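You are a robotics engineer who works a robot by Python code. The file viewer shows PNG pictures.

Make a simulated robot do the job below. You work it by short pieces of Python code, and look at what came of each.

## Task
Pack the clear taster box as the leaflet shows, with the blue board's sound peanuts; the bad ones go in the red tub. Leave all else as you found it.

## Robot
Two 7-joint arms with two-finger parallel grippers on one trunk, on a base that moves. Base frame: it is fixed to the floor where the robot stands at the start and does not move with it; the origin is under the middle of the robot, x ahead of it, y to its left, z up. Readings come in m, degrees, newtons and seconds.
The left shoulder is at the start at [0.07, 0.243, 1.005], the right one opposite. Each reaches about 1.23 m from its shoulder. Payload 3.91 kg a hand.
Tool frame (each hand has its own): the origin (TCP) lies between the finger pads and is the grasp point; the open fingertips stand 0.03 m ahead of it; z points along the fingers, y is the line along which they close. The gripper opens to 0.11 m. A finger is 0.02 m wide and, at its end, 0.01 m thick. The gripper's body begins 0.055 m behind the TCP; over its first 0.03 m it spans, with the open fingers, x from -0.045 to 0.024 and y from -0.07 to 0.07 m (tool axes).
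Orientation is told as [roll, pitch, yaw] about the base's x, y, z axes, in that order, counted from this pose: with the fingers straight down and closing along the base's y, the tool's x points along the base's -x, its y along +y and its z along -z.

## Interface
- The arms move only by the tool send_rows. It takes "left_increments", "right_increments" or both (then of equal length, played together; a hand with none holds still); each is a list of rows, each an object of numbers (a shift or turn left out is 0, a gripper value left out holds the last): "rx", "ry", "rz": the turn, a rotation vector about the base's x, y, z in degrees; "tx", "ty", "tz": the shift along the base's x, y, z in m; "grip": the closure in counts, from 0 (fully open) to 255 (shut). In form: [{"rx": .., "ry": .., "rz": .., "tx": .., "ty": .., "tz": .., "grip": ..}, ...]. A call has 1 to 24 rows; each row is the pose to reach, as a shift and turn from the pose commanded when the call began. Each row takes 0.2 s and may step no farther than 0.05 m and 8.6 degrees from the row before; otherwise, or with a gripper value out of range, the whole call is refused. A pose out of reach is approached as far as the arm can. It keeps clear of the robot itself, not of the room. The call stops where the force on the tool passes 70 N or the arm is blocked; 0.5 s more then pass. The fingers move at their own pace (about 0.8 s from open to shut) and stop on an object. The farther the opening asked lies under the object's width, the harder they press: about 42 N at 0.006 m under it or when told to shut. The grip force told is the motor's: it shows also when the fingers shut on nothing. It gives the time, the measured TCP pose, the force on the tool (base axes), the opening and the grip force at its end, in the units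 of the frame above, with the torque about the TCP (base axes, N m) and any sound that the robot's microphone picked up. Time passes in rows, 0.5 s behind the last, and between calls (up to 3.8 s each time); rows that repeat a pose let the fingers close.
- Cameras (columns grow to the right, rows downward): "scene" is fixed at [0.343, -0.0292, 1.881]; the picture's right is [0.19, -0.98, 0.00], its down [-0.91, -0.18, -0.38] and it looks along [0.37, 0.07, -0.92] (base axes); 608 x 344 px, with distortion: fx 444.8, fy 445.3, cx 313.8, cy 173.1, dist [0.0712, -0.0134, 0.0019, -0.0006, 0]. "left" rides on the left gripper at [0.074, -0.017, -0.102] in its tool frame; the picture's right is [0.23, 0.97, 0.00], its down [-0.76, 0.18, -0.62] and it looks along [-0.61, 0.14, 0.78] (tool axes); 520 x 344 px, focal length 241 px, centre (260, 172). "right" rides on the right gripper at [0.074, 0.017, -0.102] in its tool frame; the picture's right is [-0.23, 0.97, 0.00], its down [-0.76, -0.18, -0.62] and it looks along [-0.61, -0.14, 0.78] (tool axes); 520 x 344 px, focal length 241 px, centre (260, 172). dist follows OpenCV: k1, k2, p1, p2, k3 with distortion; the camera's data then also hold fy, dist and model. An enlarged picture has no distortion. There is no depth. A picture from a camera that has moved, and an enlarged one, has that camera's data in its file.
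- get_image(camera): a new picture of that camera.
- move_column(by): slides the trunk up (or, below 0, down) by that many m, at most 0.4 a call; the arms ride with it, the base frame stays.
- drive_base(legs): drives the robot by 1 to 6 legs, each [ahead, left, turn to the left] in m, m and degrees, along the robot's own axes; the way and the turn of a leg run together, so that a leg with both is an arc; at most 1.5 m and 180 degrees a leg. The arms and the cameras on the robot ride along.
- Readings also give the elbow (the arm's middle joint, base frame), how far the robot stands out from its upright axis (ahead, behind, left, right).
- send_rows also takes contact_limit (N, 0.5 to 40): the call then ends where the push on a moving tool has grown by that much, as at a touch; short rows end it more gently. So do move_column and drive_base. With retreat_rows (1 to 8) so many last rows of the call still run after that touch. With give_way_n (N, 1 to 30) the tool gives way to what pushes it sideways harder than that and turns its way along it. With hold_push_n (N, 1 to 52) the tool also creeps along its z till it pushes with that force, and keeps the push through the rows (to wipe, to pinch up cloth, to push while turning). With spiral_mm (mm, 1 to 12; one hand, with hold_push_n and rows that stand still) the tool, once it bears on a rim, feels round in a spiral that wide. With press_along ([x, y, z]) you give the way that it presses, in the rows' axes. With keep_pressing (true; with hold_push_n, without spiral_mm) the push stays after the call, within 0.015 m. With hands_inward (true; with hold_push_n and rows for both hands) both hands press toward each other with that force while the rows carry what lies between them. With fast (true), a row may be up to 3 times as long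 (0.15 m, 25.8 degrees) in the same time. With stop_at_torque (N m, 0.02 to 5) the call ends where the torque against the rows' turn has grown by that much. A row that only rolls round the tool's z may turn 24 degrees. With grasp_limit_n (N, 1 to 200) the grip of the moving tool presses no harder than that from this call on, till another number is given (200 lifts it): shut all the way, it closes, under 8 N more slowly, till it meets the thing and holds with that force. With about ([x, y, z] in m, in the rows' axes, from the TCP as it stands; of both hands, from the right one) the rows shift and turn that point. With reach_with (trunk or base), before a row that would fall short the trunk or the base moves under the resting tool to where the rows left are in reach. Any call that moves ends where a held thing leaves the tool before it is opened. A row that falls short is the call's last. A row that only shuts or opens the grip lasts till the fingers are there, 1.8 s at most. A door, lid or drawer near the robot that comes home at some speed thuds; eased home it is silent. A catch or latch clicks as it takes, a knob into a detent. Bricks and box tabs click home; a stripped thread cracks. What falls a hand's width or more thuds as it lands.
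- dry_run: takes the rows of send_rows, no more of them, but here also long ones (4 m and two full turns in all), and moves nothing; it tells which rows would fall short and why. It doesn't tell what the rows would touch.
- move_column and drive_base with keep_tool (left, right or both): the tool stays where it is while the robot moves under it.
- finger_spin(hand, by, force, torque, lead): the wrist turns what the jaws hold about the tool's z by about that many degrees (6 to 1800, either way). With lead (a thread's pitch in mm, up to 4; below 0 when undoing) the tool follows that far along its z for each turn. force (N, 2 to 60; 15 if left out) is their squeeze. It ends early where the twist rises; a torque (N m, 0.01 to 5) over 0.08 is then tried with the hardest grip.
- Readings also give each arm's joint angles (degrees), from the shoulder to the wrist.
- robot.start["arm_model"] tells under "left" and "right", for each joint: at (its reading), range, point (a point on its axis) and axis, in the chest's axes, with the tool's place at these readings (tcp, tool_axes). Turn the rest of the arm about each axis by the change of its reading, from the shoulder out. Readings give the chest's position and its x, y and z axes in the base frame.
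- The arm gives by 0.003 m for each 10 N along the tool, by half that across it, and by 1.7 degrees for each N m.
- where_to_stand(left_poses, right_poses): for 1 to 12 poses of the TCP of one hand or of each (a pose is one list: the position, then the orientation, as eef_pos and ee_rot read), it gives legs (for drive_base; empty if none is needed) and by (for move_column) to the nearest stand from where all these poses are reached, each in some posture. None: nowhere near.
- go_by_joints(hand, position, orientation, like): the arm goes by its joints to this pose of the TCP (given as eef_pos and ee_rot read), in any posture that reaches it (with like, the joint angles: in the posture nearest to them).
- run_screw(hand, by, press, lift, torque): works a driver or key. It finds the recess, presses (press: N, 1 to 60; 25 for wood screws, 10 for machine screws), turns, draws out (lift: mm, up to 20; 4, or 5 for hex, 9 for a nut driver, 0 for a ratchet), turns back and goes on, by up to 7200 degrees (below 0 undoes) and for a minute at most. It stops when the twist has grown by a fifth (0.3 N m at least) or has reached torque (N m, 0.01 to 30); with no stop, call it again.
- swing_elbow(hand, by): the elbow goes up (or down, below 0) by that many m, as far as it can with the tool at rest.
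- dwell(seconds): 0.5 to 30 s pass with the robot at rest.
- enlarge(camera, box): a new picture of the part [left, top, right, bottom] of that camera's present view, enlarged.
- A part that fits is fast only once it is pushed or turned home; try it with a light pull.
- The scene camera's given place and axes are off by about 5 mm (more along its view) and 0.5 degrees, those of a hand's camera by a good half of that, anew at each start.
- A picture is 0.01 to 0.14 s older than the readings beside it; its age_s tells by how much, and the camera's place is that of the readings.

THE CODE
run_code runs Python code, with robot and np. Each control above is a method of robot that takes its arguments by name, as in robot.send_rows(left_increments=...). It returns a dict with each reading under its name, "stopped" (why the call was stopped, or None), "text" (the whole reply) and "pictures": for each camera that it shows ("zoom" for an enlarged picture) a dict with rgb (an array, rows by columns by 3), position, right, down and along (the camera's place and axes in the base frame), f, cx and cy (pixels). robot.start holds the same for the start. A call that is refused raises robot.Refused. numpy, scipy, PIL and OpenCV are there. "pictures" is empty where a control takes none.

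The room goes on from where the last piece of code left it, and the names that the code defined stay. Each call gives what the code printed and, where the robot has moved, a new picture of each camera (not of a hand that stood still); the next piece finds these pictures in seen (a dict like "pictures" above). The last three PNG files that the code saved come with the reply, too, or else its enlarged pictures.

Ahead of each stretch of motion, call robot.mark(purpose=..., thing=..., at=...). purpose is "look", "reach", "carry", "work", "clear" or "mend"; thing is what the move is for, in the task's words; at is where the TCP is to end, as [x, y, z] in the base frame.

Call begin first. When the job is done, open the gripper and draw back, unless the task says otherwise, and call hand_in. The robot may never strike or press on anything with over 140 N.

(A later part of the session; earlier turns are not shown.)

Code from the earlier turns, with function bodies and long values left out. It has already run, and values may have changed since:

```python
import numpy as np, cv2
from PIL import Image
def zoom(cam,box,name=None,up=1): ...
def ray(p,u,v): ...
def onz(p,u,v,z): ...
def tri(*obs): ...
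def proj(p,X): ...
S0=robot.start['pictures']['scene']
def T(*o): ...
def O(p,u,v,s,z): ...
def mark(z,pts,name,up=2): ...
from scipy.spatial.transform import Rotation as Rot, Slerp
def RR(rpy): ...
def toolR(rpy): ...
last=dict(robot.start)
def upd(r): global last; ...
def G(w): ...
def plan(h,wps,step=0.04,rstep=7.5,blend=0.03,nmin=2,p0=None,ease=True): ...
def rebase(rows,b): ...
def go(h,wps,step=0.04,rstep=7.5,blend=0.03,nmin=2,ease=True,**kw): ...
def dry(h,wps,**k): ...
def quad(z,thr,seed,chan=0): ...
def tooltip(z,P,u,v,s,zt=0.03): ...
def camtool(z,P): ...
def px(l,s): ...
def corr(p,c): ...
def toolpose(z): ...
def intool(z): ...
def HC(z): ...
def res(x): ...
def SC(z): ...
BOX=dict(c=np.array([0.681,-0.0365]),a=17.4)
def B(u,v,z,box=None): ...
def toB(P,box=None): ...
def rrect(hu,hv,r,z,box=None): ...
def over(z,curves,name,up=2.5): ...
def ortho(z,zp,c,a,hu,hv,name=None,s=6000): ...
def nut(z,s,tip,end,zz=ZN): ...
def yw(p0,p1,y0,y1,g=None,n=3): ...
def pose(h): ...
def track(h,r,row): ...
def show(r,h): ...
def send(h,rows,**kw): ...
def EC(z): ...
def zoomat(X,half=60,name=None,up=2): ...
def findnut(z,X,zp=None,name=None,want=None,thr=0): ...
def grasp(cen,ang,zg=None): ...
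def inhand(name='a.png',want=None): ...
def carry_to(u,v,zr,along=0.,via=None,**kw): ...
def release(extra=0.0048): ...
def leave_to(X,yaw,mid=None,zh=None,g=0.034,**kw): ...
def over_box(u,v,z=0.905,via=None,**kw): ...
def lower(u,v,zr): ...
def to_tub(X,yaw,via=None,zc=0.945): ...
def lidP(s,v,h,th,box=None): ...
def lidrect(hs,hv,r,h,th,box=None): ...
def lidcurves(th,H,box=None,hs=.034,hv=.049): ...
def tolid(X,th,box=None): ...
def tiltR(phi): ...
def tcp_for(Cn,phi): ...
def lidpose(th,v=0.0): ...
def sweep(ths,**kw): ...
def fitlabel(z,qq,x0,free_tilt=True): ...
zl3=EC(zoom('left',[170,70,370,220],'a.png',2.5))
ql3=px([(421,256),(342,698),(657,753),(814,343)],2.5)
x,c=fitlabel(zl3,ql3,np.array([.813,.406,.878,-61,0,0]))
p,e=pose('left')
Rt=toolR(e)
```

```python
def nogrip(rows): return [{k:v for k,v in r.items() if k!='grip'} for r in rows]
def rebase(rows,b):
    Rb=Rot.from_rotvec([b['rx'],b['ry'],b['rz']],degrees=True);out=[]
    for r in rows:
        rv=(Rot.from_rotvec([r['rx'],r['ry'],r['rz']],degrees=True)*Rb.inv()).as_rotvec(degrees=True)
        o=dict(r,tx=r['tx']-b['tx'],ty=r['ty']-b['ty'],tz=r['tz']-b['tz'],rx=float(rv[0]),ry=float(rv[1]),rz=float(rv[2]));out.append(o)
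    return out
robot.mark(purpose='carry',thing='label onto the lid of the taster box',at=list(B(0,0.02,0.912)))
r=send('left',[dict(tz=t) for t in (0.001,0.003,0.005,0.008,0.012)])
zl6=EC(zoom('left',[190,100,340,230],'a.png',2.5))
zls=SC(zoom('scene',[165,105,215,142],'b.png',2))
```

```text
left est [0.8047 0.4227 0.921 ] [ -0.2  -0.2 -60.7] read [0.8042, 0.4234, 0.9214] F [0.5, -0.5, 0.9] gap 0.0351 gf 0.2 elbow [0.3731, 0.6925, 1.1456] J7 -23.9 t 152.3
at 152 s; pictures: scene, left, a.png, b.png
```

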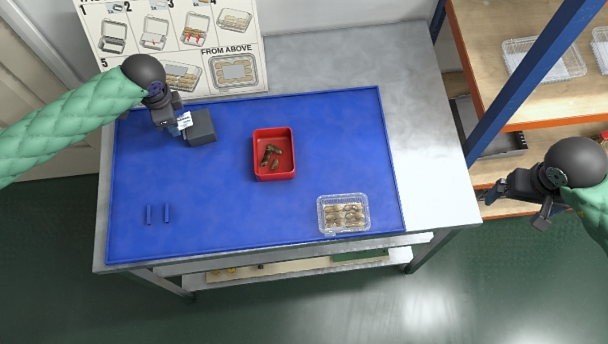

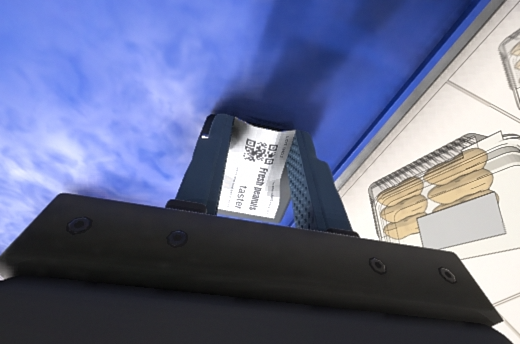

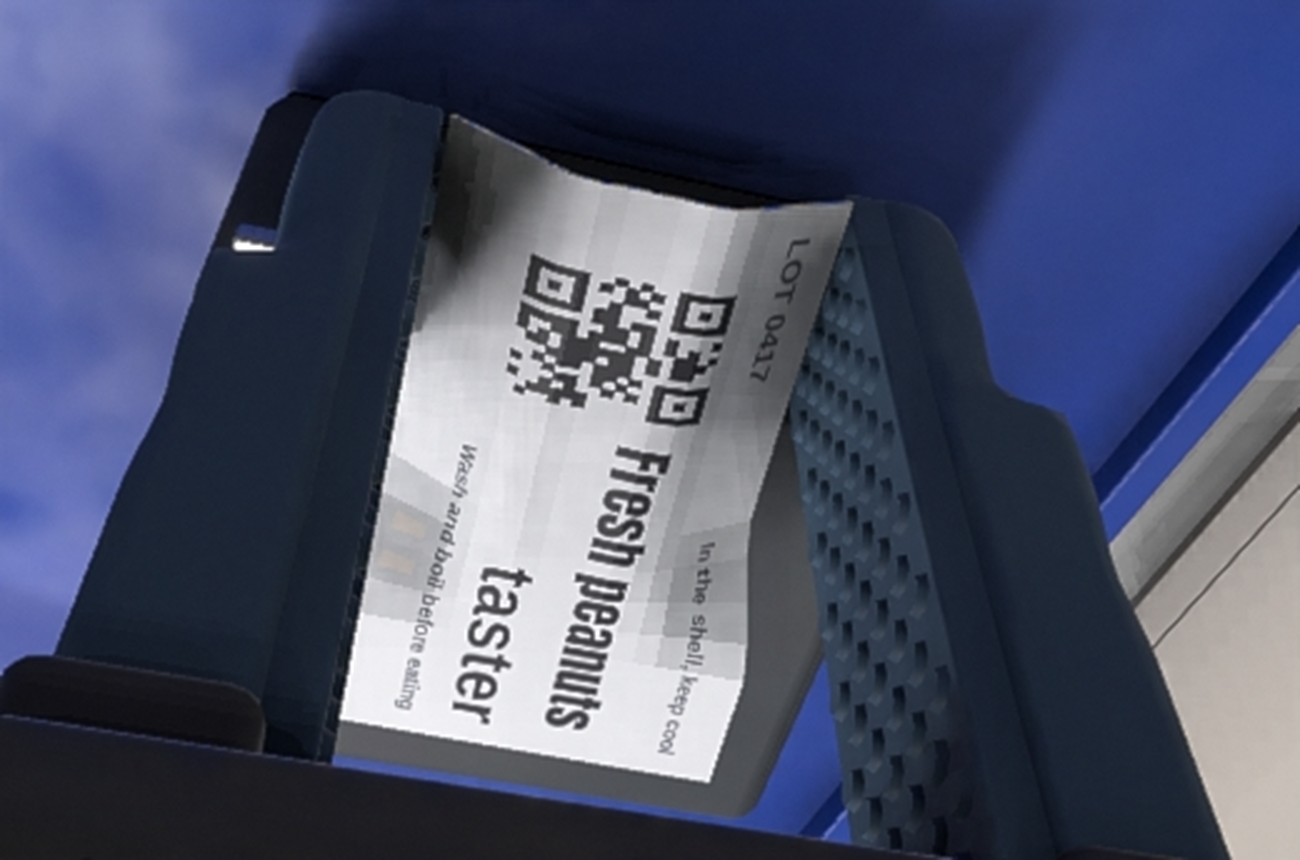

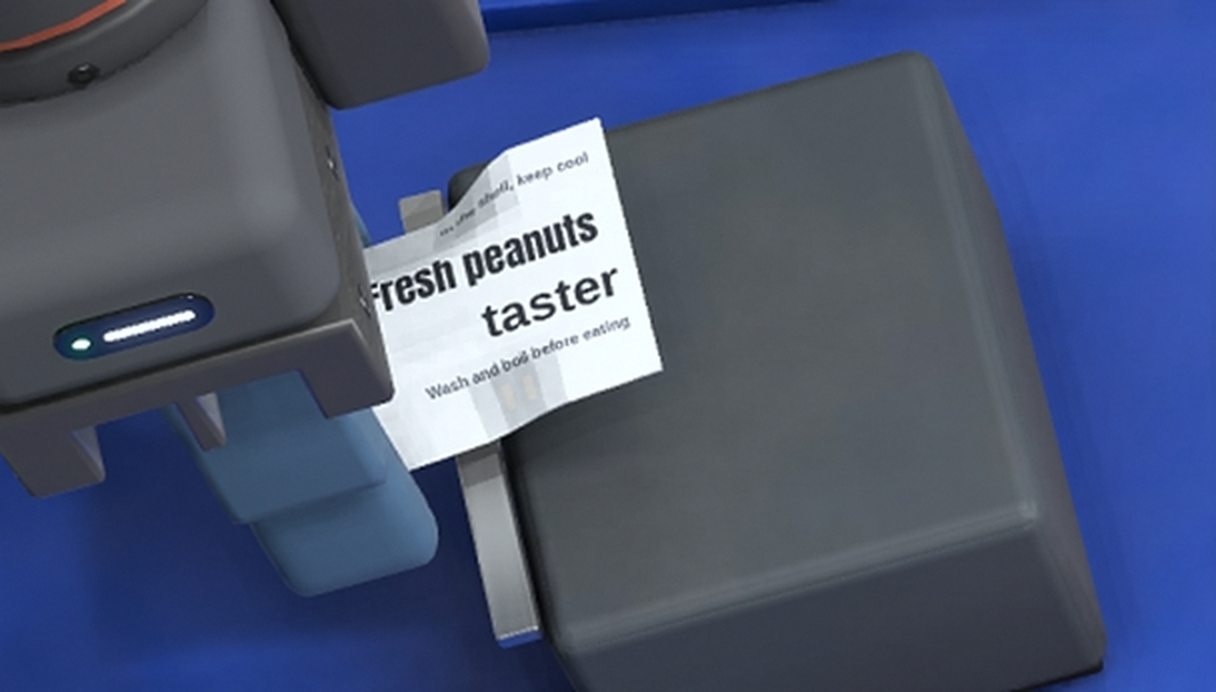

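```python
BOX['c']=B(0.0008,0.0003,0)[:2];print(BOX)
p,e=pose('left');T_=B(0,0.0204,0.926)
rows=nogrip(plan('left',[([p[0]-0.012,p[1]+0.002,0.945],None,None),([0.69,0.17,0.945],[0,0,-69],None),([T_[0],T_[1],0.94],[0,0,BOX['a']-90],None),(T_,None,None)],step=0.025,blend=0.06))
print(len(rows))
r=send('left',rows)
zl7=EC(zoom('left',[130,30,410,240],'a.png',2.5))
ortho(zl7,0.879,BOX['c'],BOX['a'],0.06,0.075,'b.png',7000);
```

```text
{'c': array([ 0.6744, -0.0389]), 'a': 15.6}
21
left est [ 0.6687 -0.0194  0.9265] [  0.1   0.  -74.4] read [0.6682, -0.0197, 0.9279] F [-0.6, 0.1, -0.5] gap 0.0351 gf 0.2 elbow [0.5598, 0.4717, 1.1501] J7 8.9 t 156.9
at 157 s; pictures: scene, left, a.png, b.png
```

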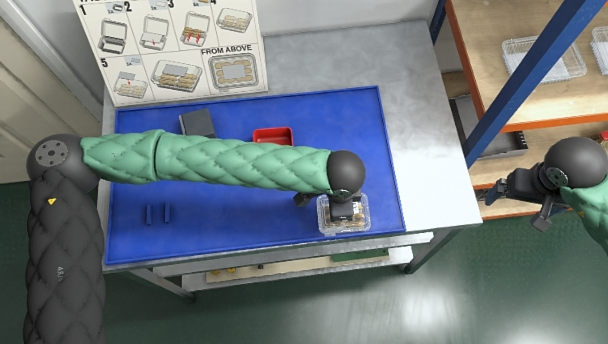

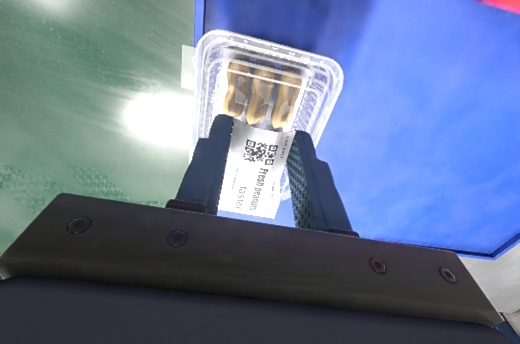

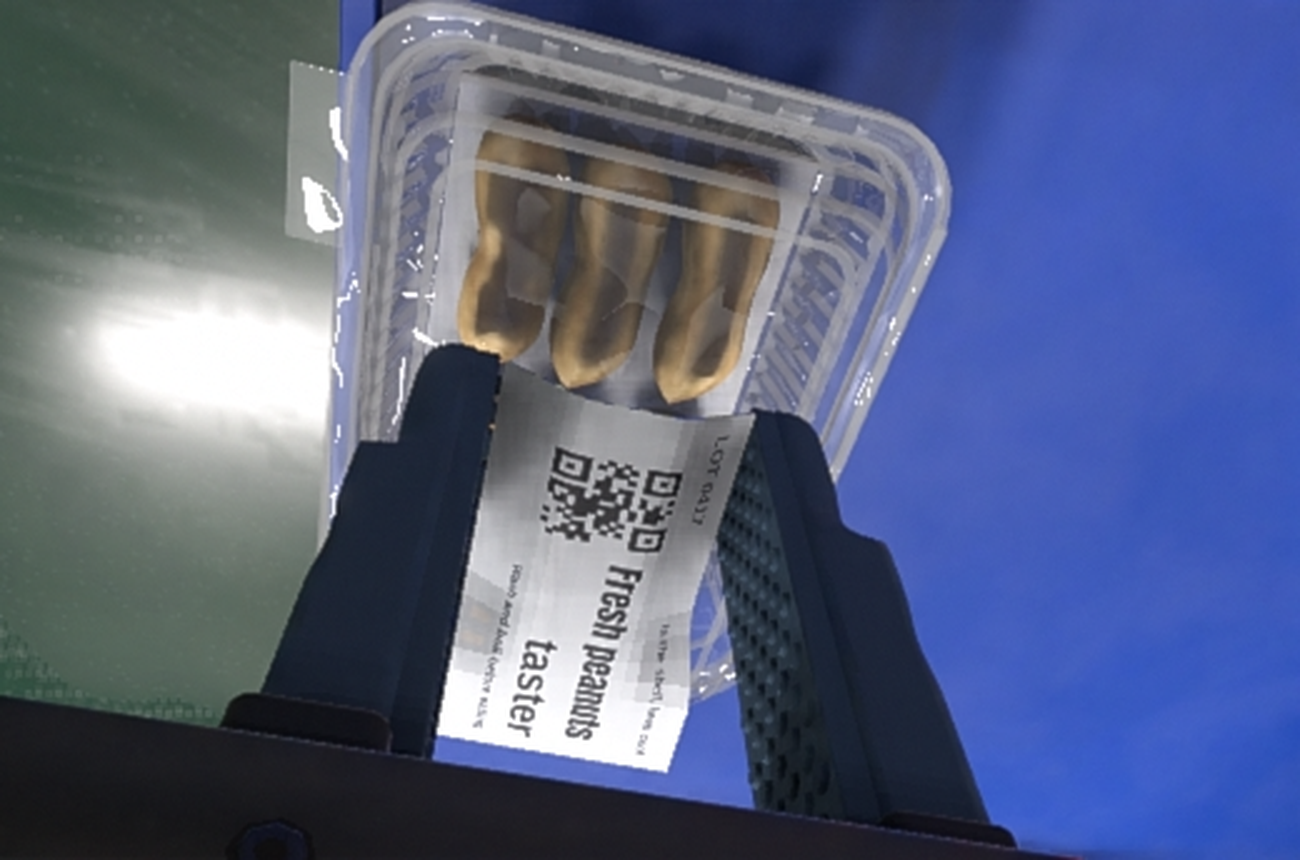

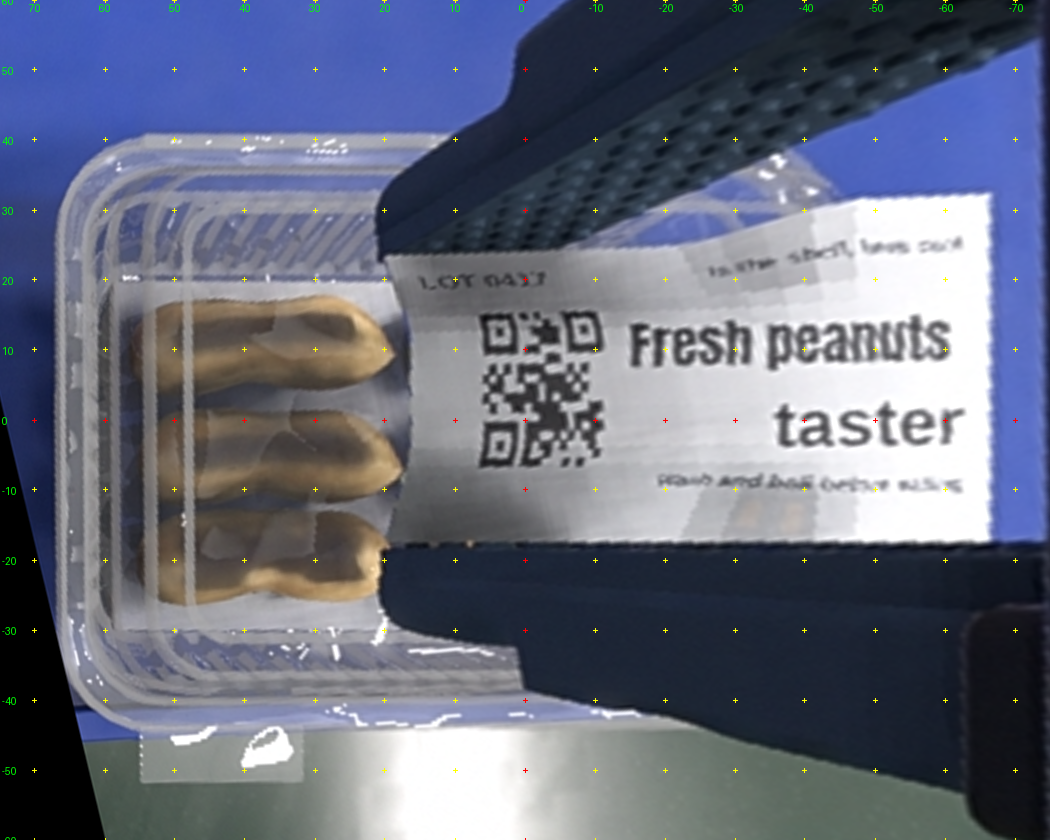

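```python
a=np.radians(BOX['a']);uax=np.array([np.cos(a),np.sin(a),0])
e7=(Rot.from_rotvec(uax*np.radians(7))*RR([0,0,BOX['a']-90])).as_euler('xyz',degrees=True)
robot.mark(purpose='carry',thing='label onto the lid of the taster box',at=list(B(-0.0003,0.0182,0.912)))
rows=nogrip(plan('left',[(B(-0.0003,0.0182,0.917),e7,None),(B(-0.0003,0.0182,0.909),None,None)],step=0.0022,rstep=2,blend=0.002,ease=False))
r=send('left',rows,contact_limit=2)
zl8=EC(zoom('left',[130,30,410,240],'a.png',2.5))
ortho(zl8,0.879,BOX['c'],BOX['a'],0.06,0.075,'b.png',7000);
```

```text
left est [ 0.6708 -0.0225  0.911 ] [  0.1   6.9 -74.4] read [0.6708, -0.0225, 0.911] F [-0.9, 0.0, 1.7] gap 0.0351 gf 0.2 elbow [0.571, 0.449, 1.1554] J7 9.1 t 159.3
   | stopped in row 9 (left hand): the force on the tool changed by as much as was asked; the commanded pose now lies on the row's line, as far along as the tool got
at 159 s; pictures: scene, left, a.png, b.png
```

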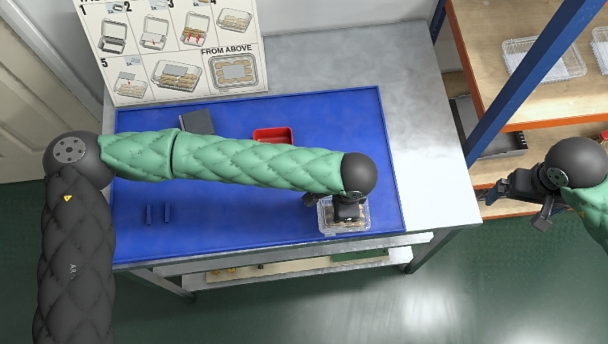

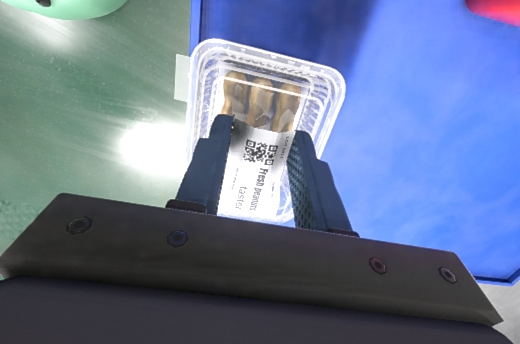

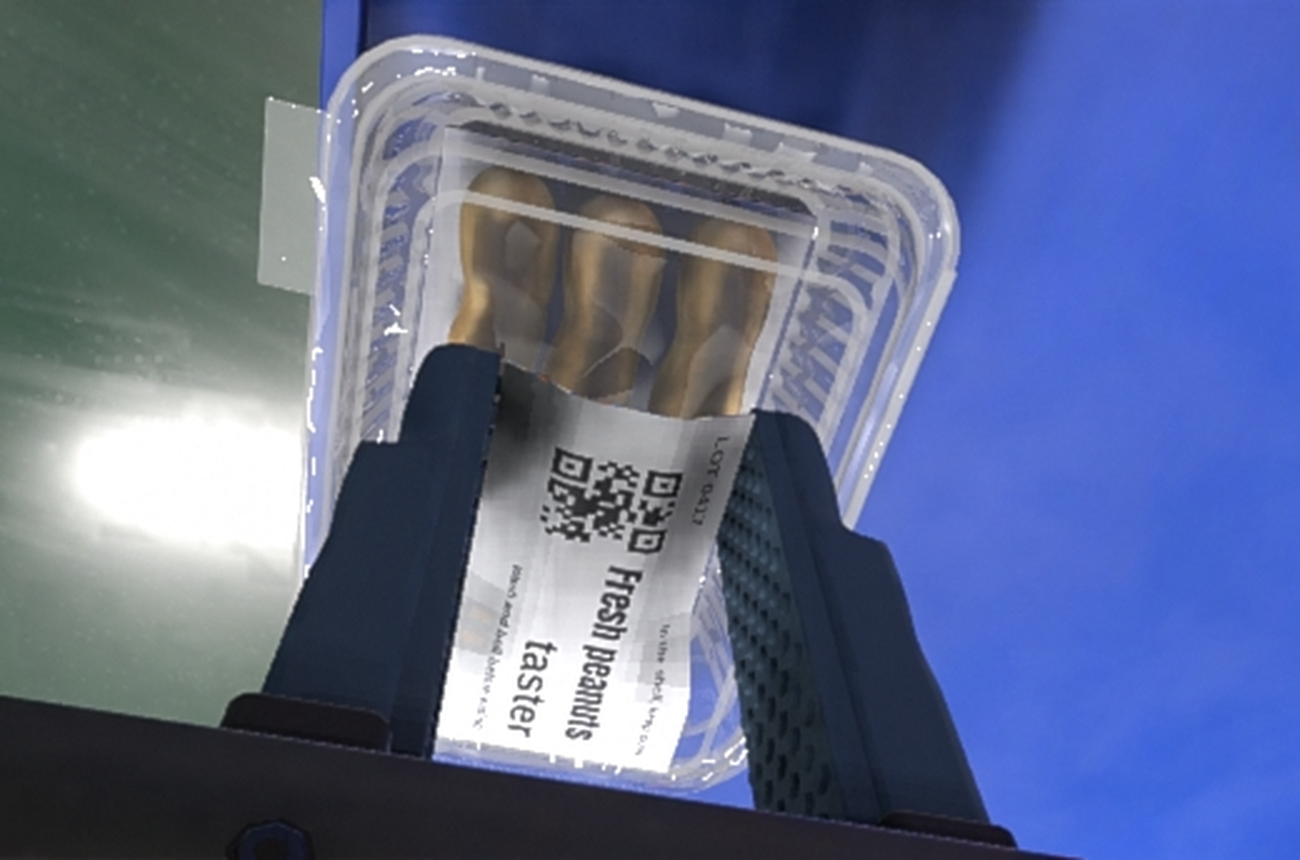

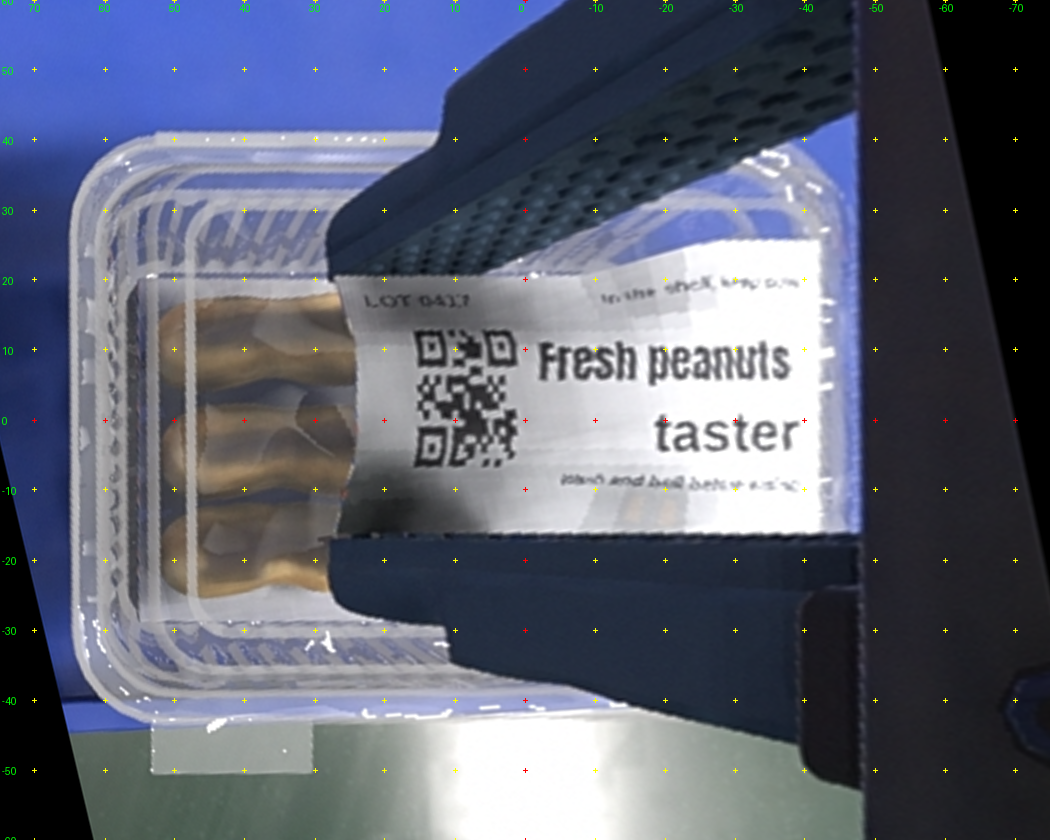

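```python
robot.mark(purpose='clear',thing='label on the lid',at=list(pose('left')[0]))
r=send('left',[dict(tz=0.0003,grip=G(0.0385)),dict(tz=0.0006,grip=G(0.042)),dict(tz=0.0008,grip=G(0.047))])
zl9=EC(zoom('left',[130,30,410,240],'a.png',2.5))
ortho(zl9,0.879,BOX['c'],BOX['a'],0.06,0.075,'b.png',7000);
```

```text
left est [ 0.6705 -0.0223  0.9114] [  0.1   6.9 -74.4] read [0.6697, -0.0219, 0.9103] F [0.5, -1.0, -0.5] gap 0.0472 gf 0.1 elbow [0.571, 0.449, 1.1554] J7 9.1 t 160.7
at 161 s; pictures: scene, left, a.png, b.png
```

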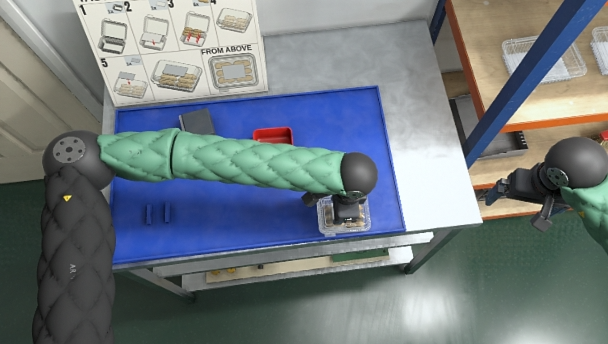

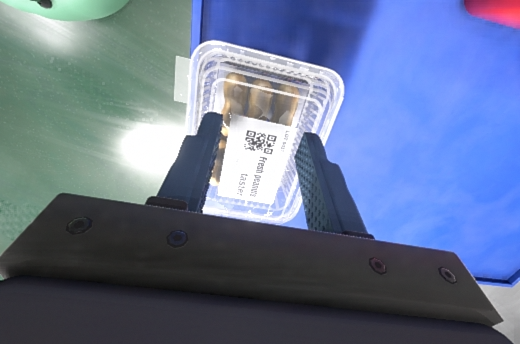

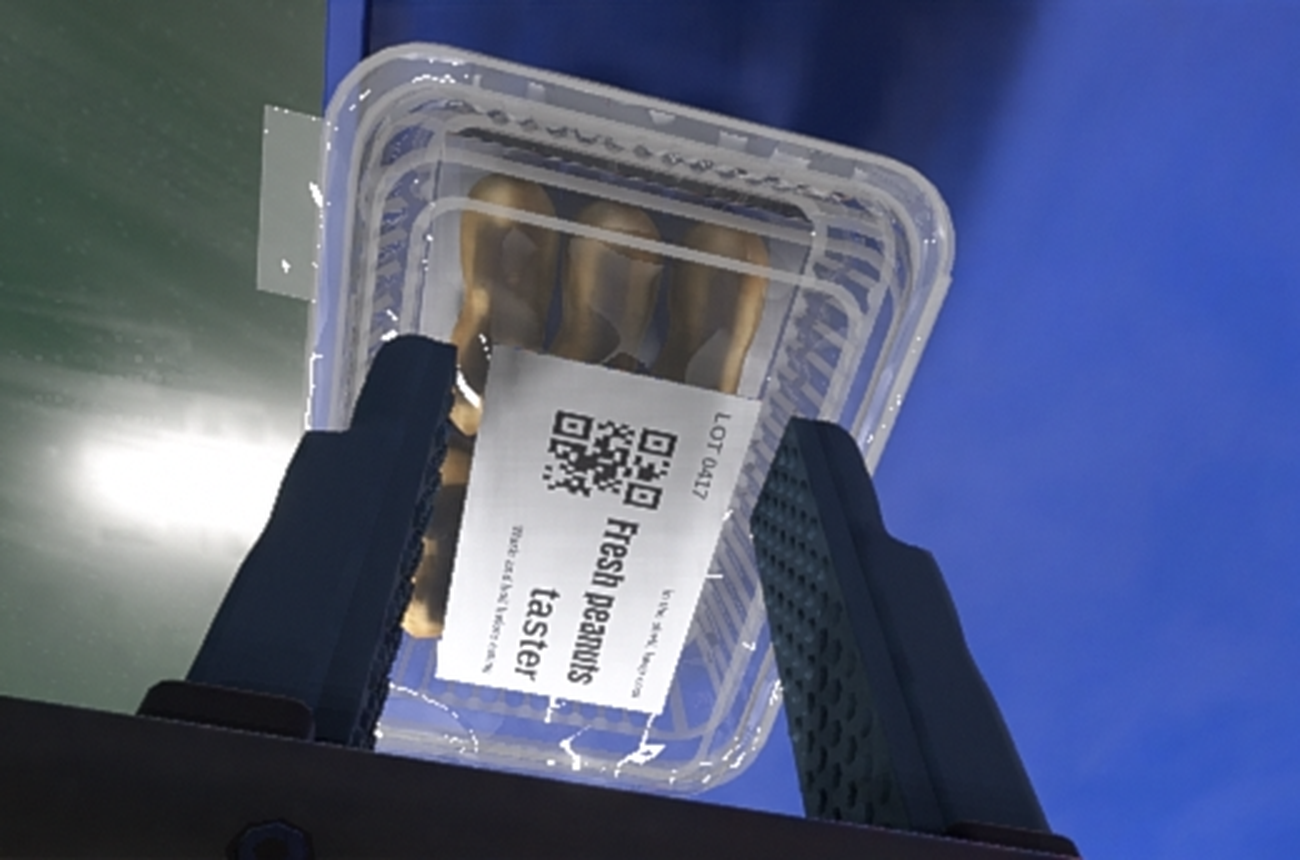

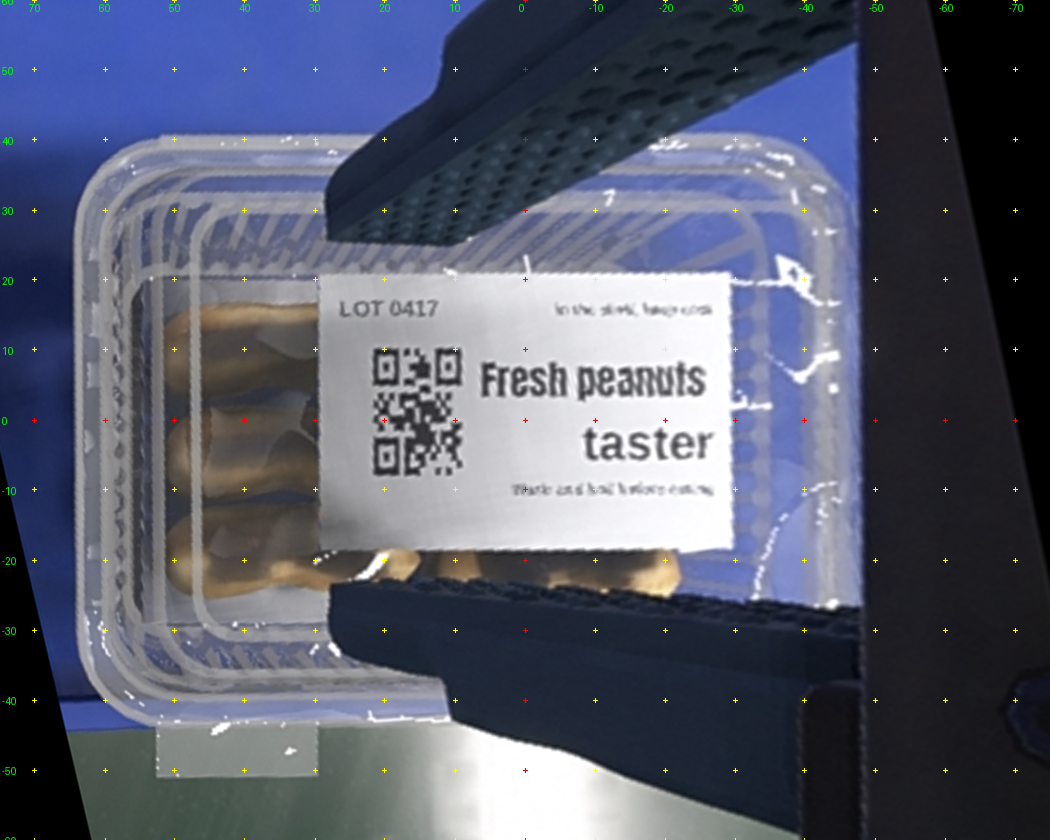

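```python
e0=[0,0,BOX['a']-90]
robot.mark(purpose='work',thing='press the label onto the lid',at=list(B(0.0012,0.019,0.909)))
p,e=pose('left')
rows=plan('left',[([p[0],p[1],0.919],None,None),(B(0.0012,0.019,0.921),e0,G(0.008))],step=0.006,rstep=3,blend=0.003)
r=send('left',rows,grasp_limit_n=200)
rows=nogrip(plan('left',[(B(0.0012,0.019,0.905),e0,None)],step=0.002,ease=False))
r=send('left',rows,contact_limit=8)
zl10=EC(zoom('left',[130,30,410,240],'a.png',2.2))
```

```text
left est [ 0.6701 -0.02    0.9215] [  0.    0.  -74.4] read [0.669, -0.0192, 0.9229] F [-0.3, -0.2, 0.3] gap 0.0086 gf 0.0 elbow [0.5596, 0.4716, 1.1447] J7 8.7 t 162.1
left est [ 0.6696 -0.0203  0.9111] [  0.    0.  -74.4] read [0.6696, -0.0203, 0.9111] F [-1.0, 0.1, 2.1] gap 0.0087 gf 0.4 elbow [0.5595, 0.4715, 1.1356] J7 8.6 t 164.5
   | stopped in row 9 (left hand): the force on the tool changed by as much as was asked; the commanded pose now lies on the row's line, as far along as the tool got
at 164 s; pictures: scene, left, a.png
```

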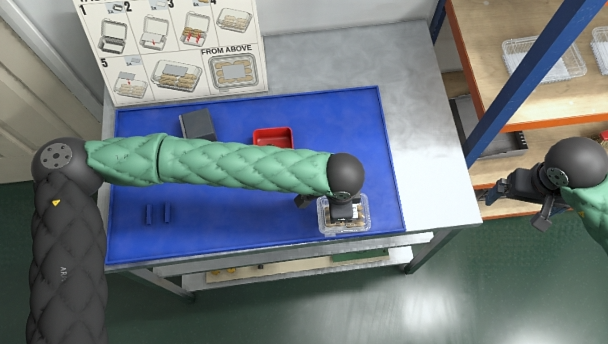

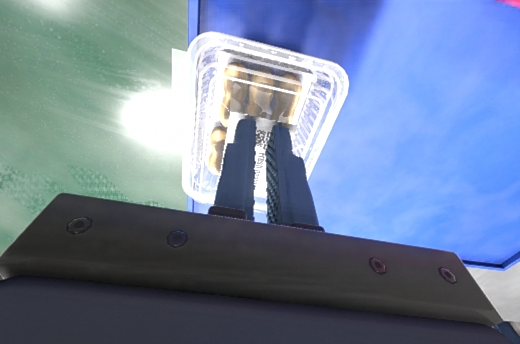

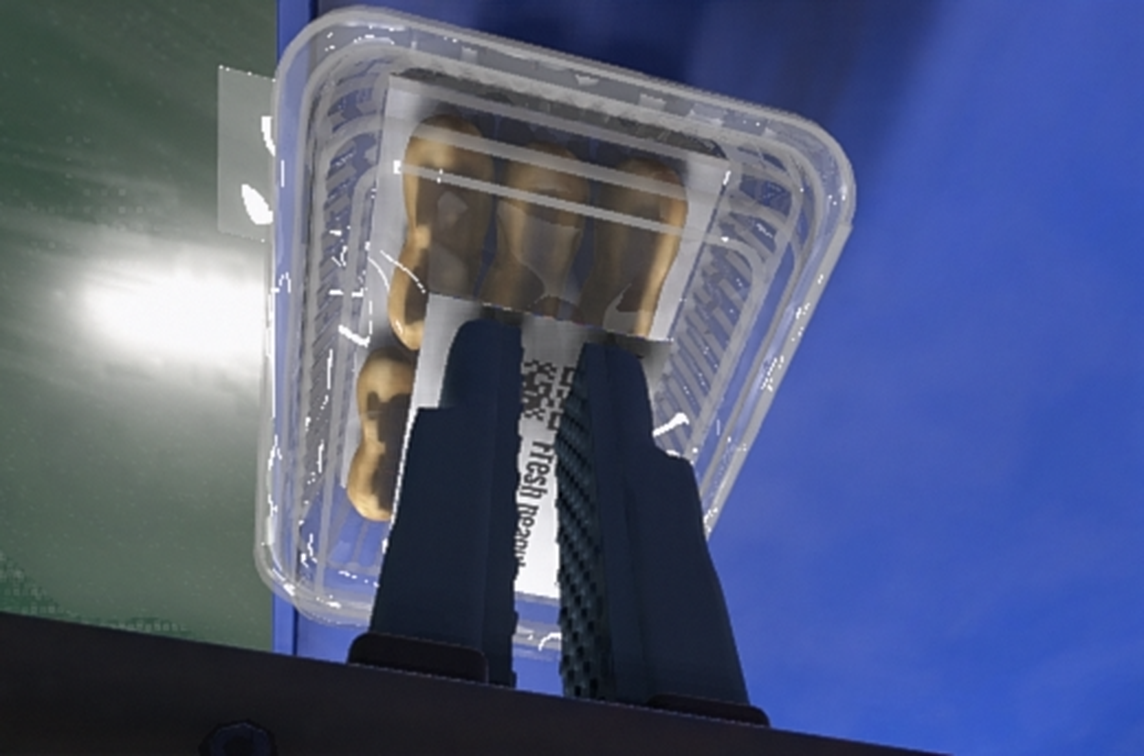

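```python
vax=B(0,1,0)-B(0,0,0)
def R_(dv,dz): return dict(tx=float(vax[0]*dv),ty=float(vax[1]*dv),tz=float(dz))
r=send('left',[R_(0,-0.0015),R_(0,-0.0025),R_(0,-0.0025)])
for k in range(2):
    robot.mark(purpose='work',thing='press the label onto the lid',at=list(B(0.0012,0.019-0.019*(k+1),0.909)))
    r=send('left',[R_(0,0.004),R_(-0.002,0.008),R_(-0.012,0.009),R_(-0.019,0.007),R_(-0.019,0.003),R_(-0.019,0.0),R_(-0.019,0.0)])
zl11=EC(zoom('left',[130,0,410,210],'a.png',2.2))
```

```text
left est [ 0.6693 -0.0201  0.9091] [  0.    0.  -74.4] read [0.6685, -0.0197, 0.9106] F [0.9, 0.7, 6.4] gap 0.0086 gf 0.2 elbow [0.56, 0.4708, 1.1376] J7 8.6 t 165.2
left est [ 0.6744 -0.0383  0.9099] [  0.    0.  -74.4] read [0.6742, -0.0378, 0.9123] F [0.8, 0.3, 6.3] gap 0.0086 gf 0.5 elbow [0.5684, 0.4562, 1.1322] J7 9.0 t 166.7
left est [ 0.6795 -0.0566  0.9102] [  0.1   0.  -74.4] read [0.6796, -0.0565, 0.911] F [-0.1, 0.9, 7.2] gap 0.0086 gf 0.1 elbow [0.5765, 0.4372, 1.1329] J7 9.2 t 168.2
at 168 s; pictures: scene, left, a.png
```

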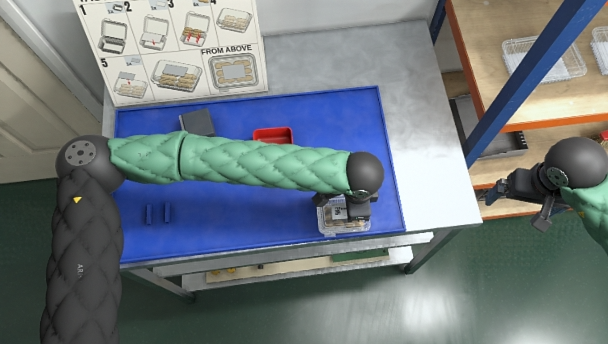

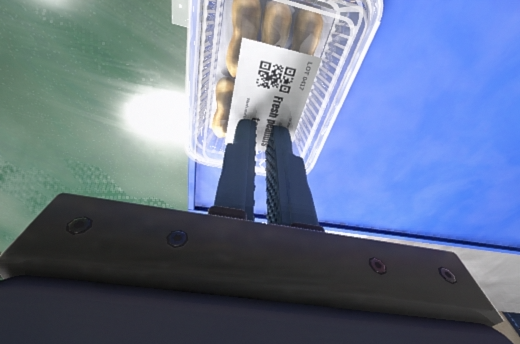

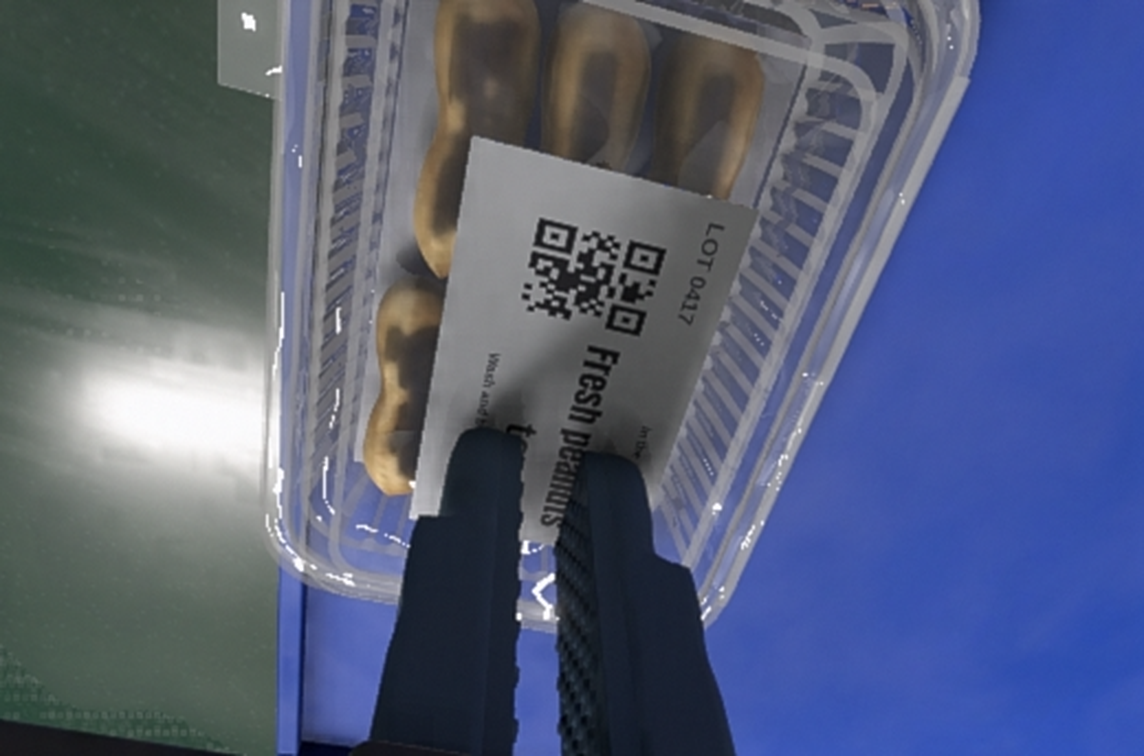

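```python
p,e=pose('left')
robot.mark(purpose='clear',thing='packed taster box',at=[0.61,0.14,1.03])
r=go('left',[([p[0],p[1],0.97],None,G(0.02)),([0.61,0.14,1.03],None,0)],blend=0.04,step=0.035)
zf=SC(zoom('scene',[308,188,382,240],'a.png',2.3))
ortho(zf,0.879,BOX['c'],BOX['a'],0.06,0.075,'b.png',6000)
zg=zoomat(B(0,0,0.86),45,'c.png',2.5)
```

```text
left est [0.6101 0.14   1.0292] [  0.    0.  -74.3] read [0.6105, 0.1399, 1.0269] F [-0.1, 0.1, -1.2] gap 0.1102 gf 0.0 elbow [0.4579, 0.6209, 1.1857] J7 3.0 t 170.5
at 170 s; pictures: scene, left, a.png, b.png, c.png
```

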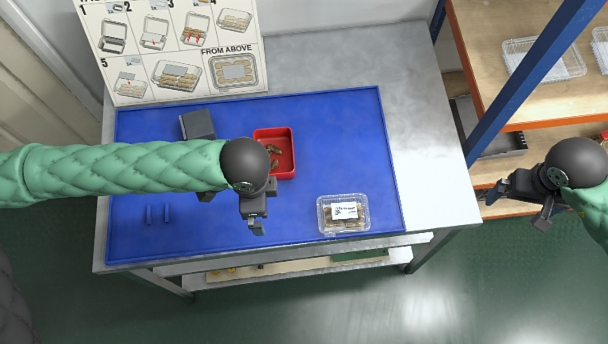

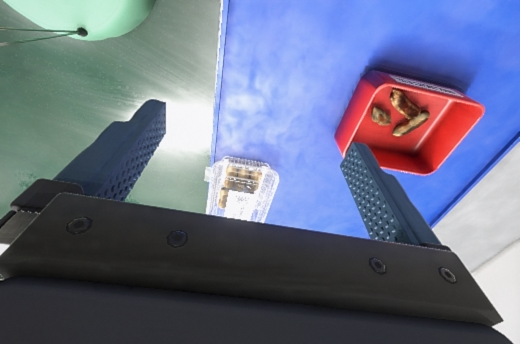

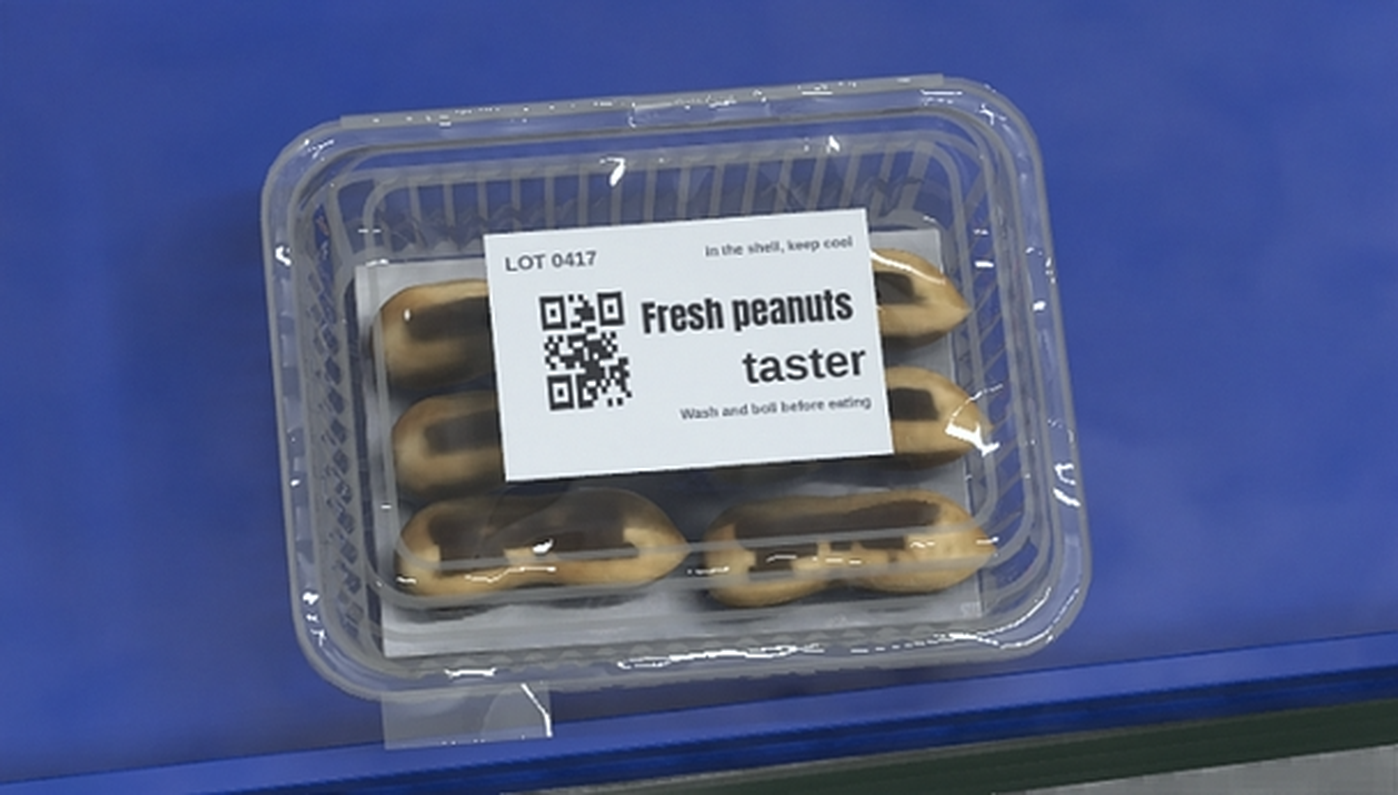

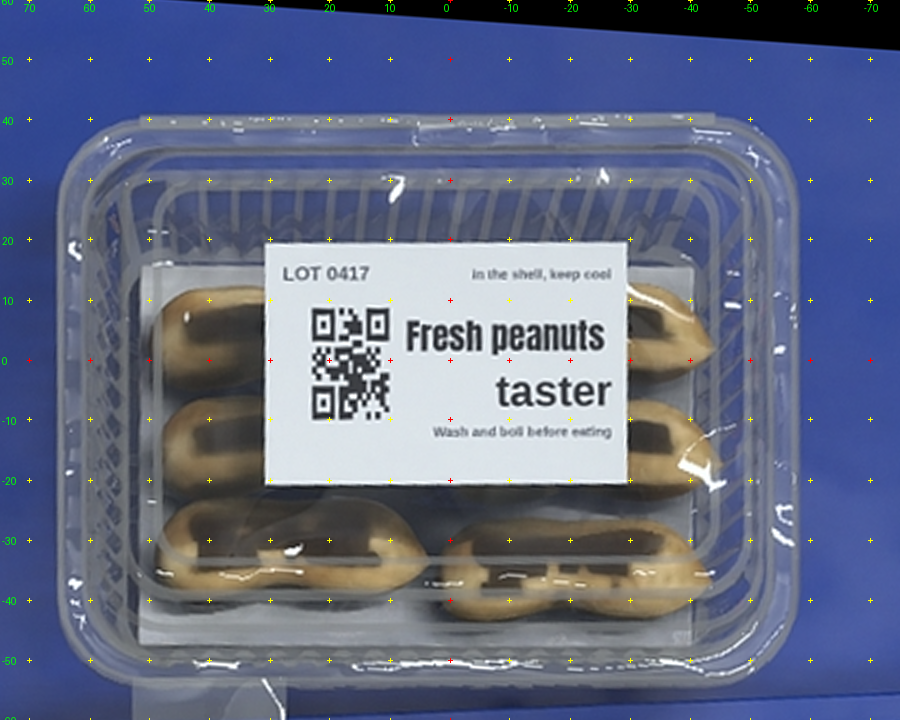

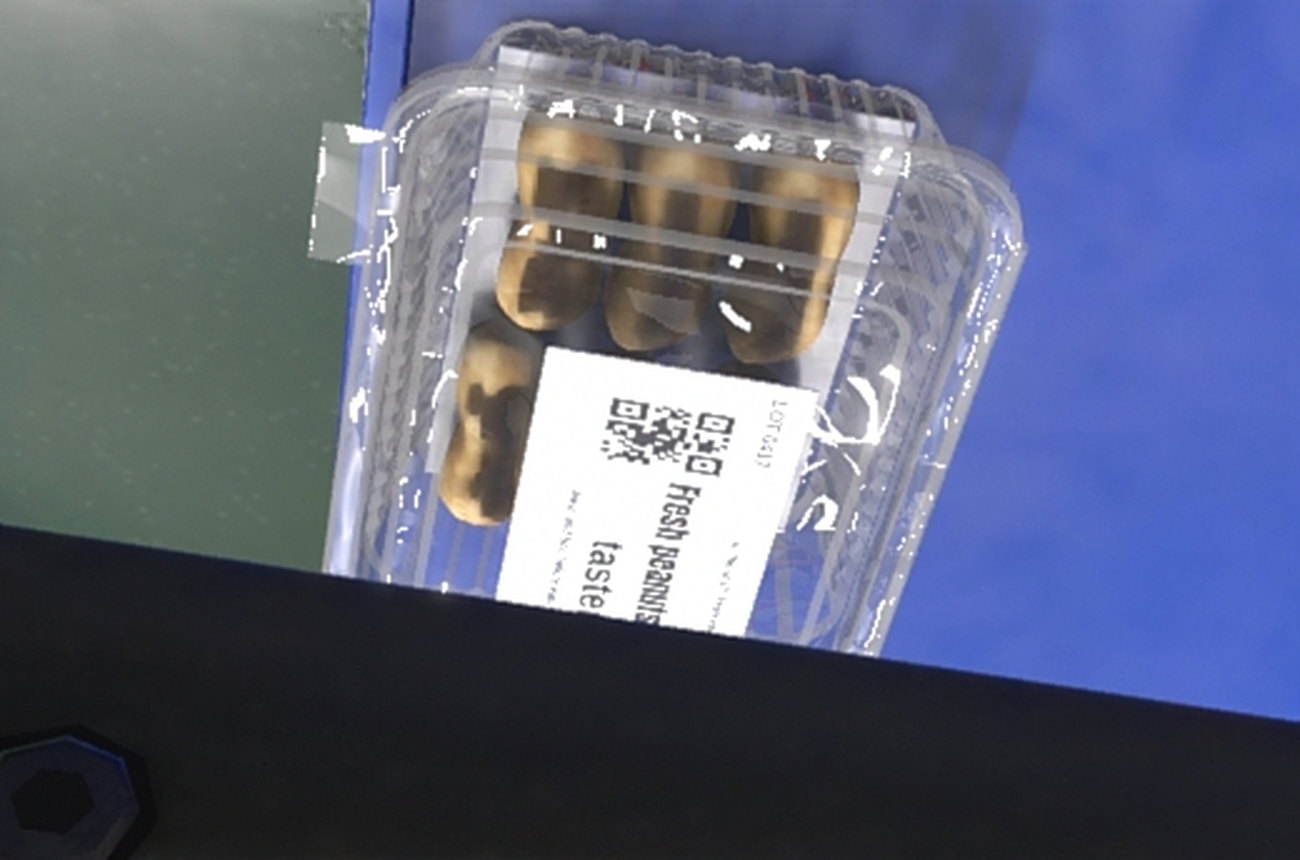

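```python
Sf=robot.get_image(camera='scene')['pictures']['scene']
both=np.vstack([S0['rgb'][70:280,80:430],Sf['rgb'][70:280,80:430]])
Image.fromarray(both).resize((1050,1260),Image.LANCZOS).save('a.png')
zoom('left',[325,55,500,185],'b.png',2);
```

```text
at 170 s; pictures: a.png, b.png
```

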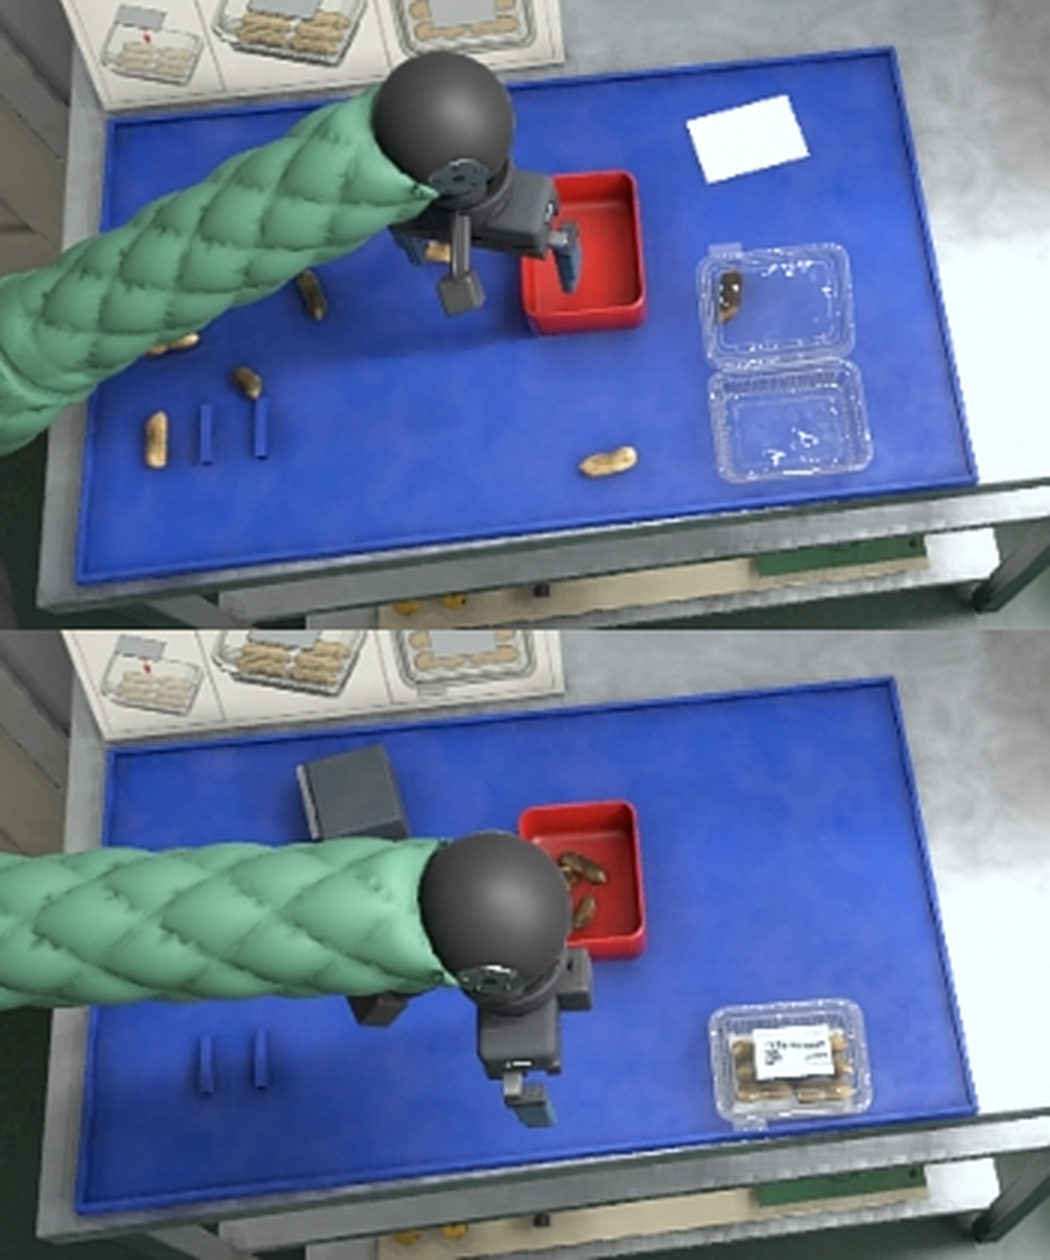

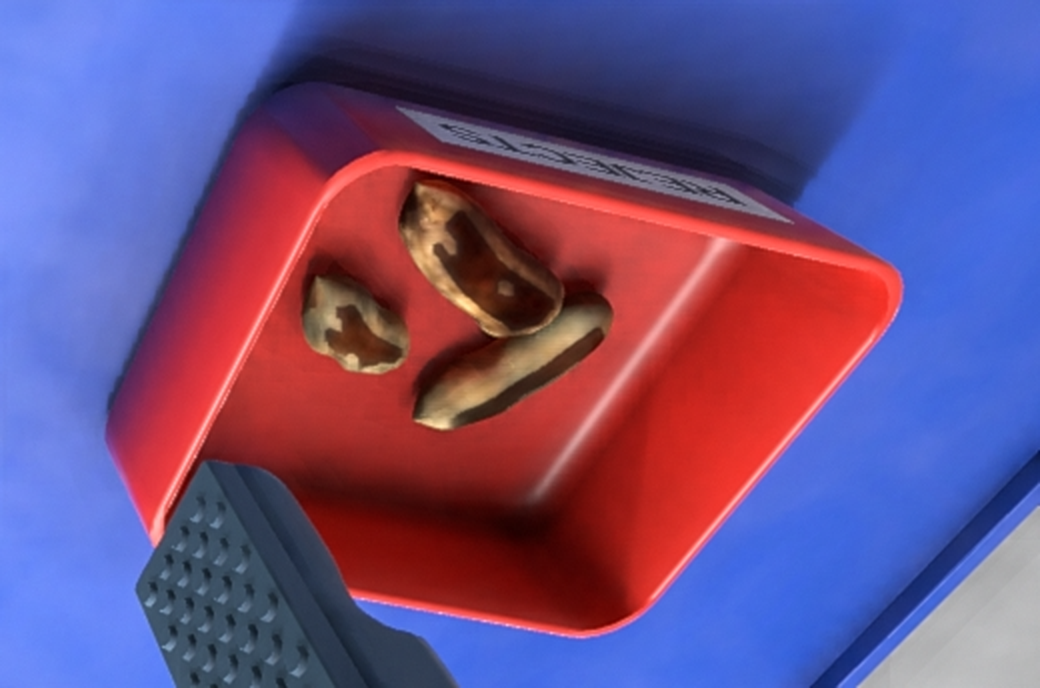

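Request:
hand_in()

```text
Handed in.
```

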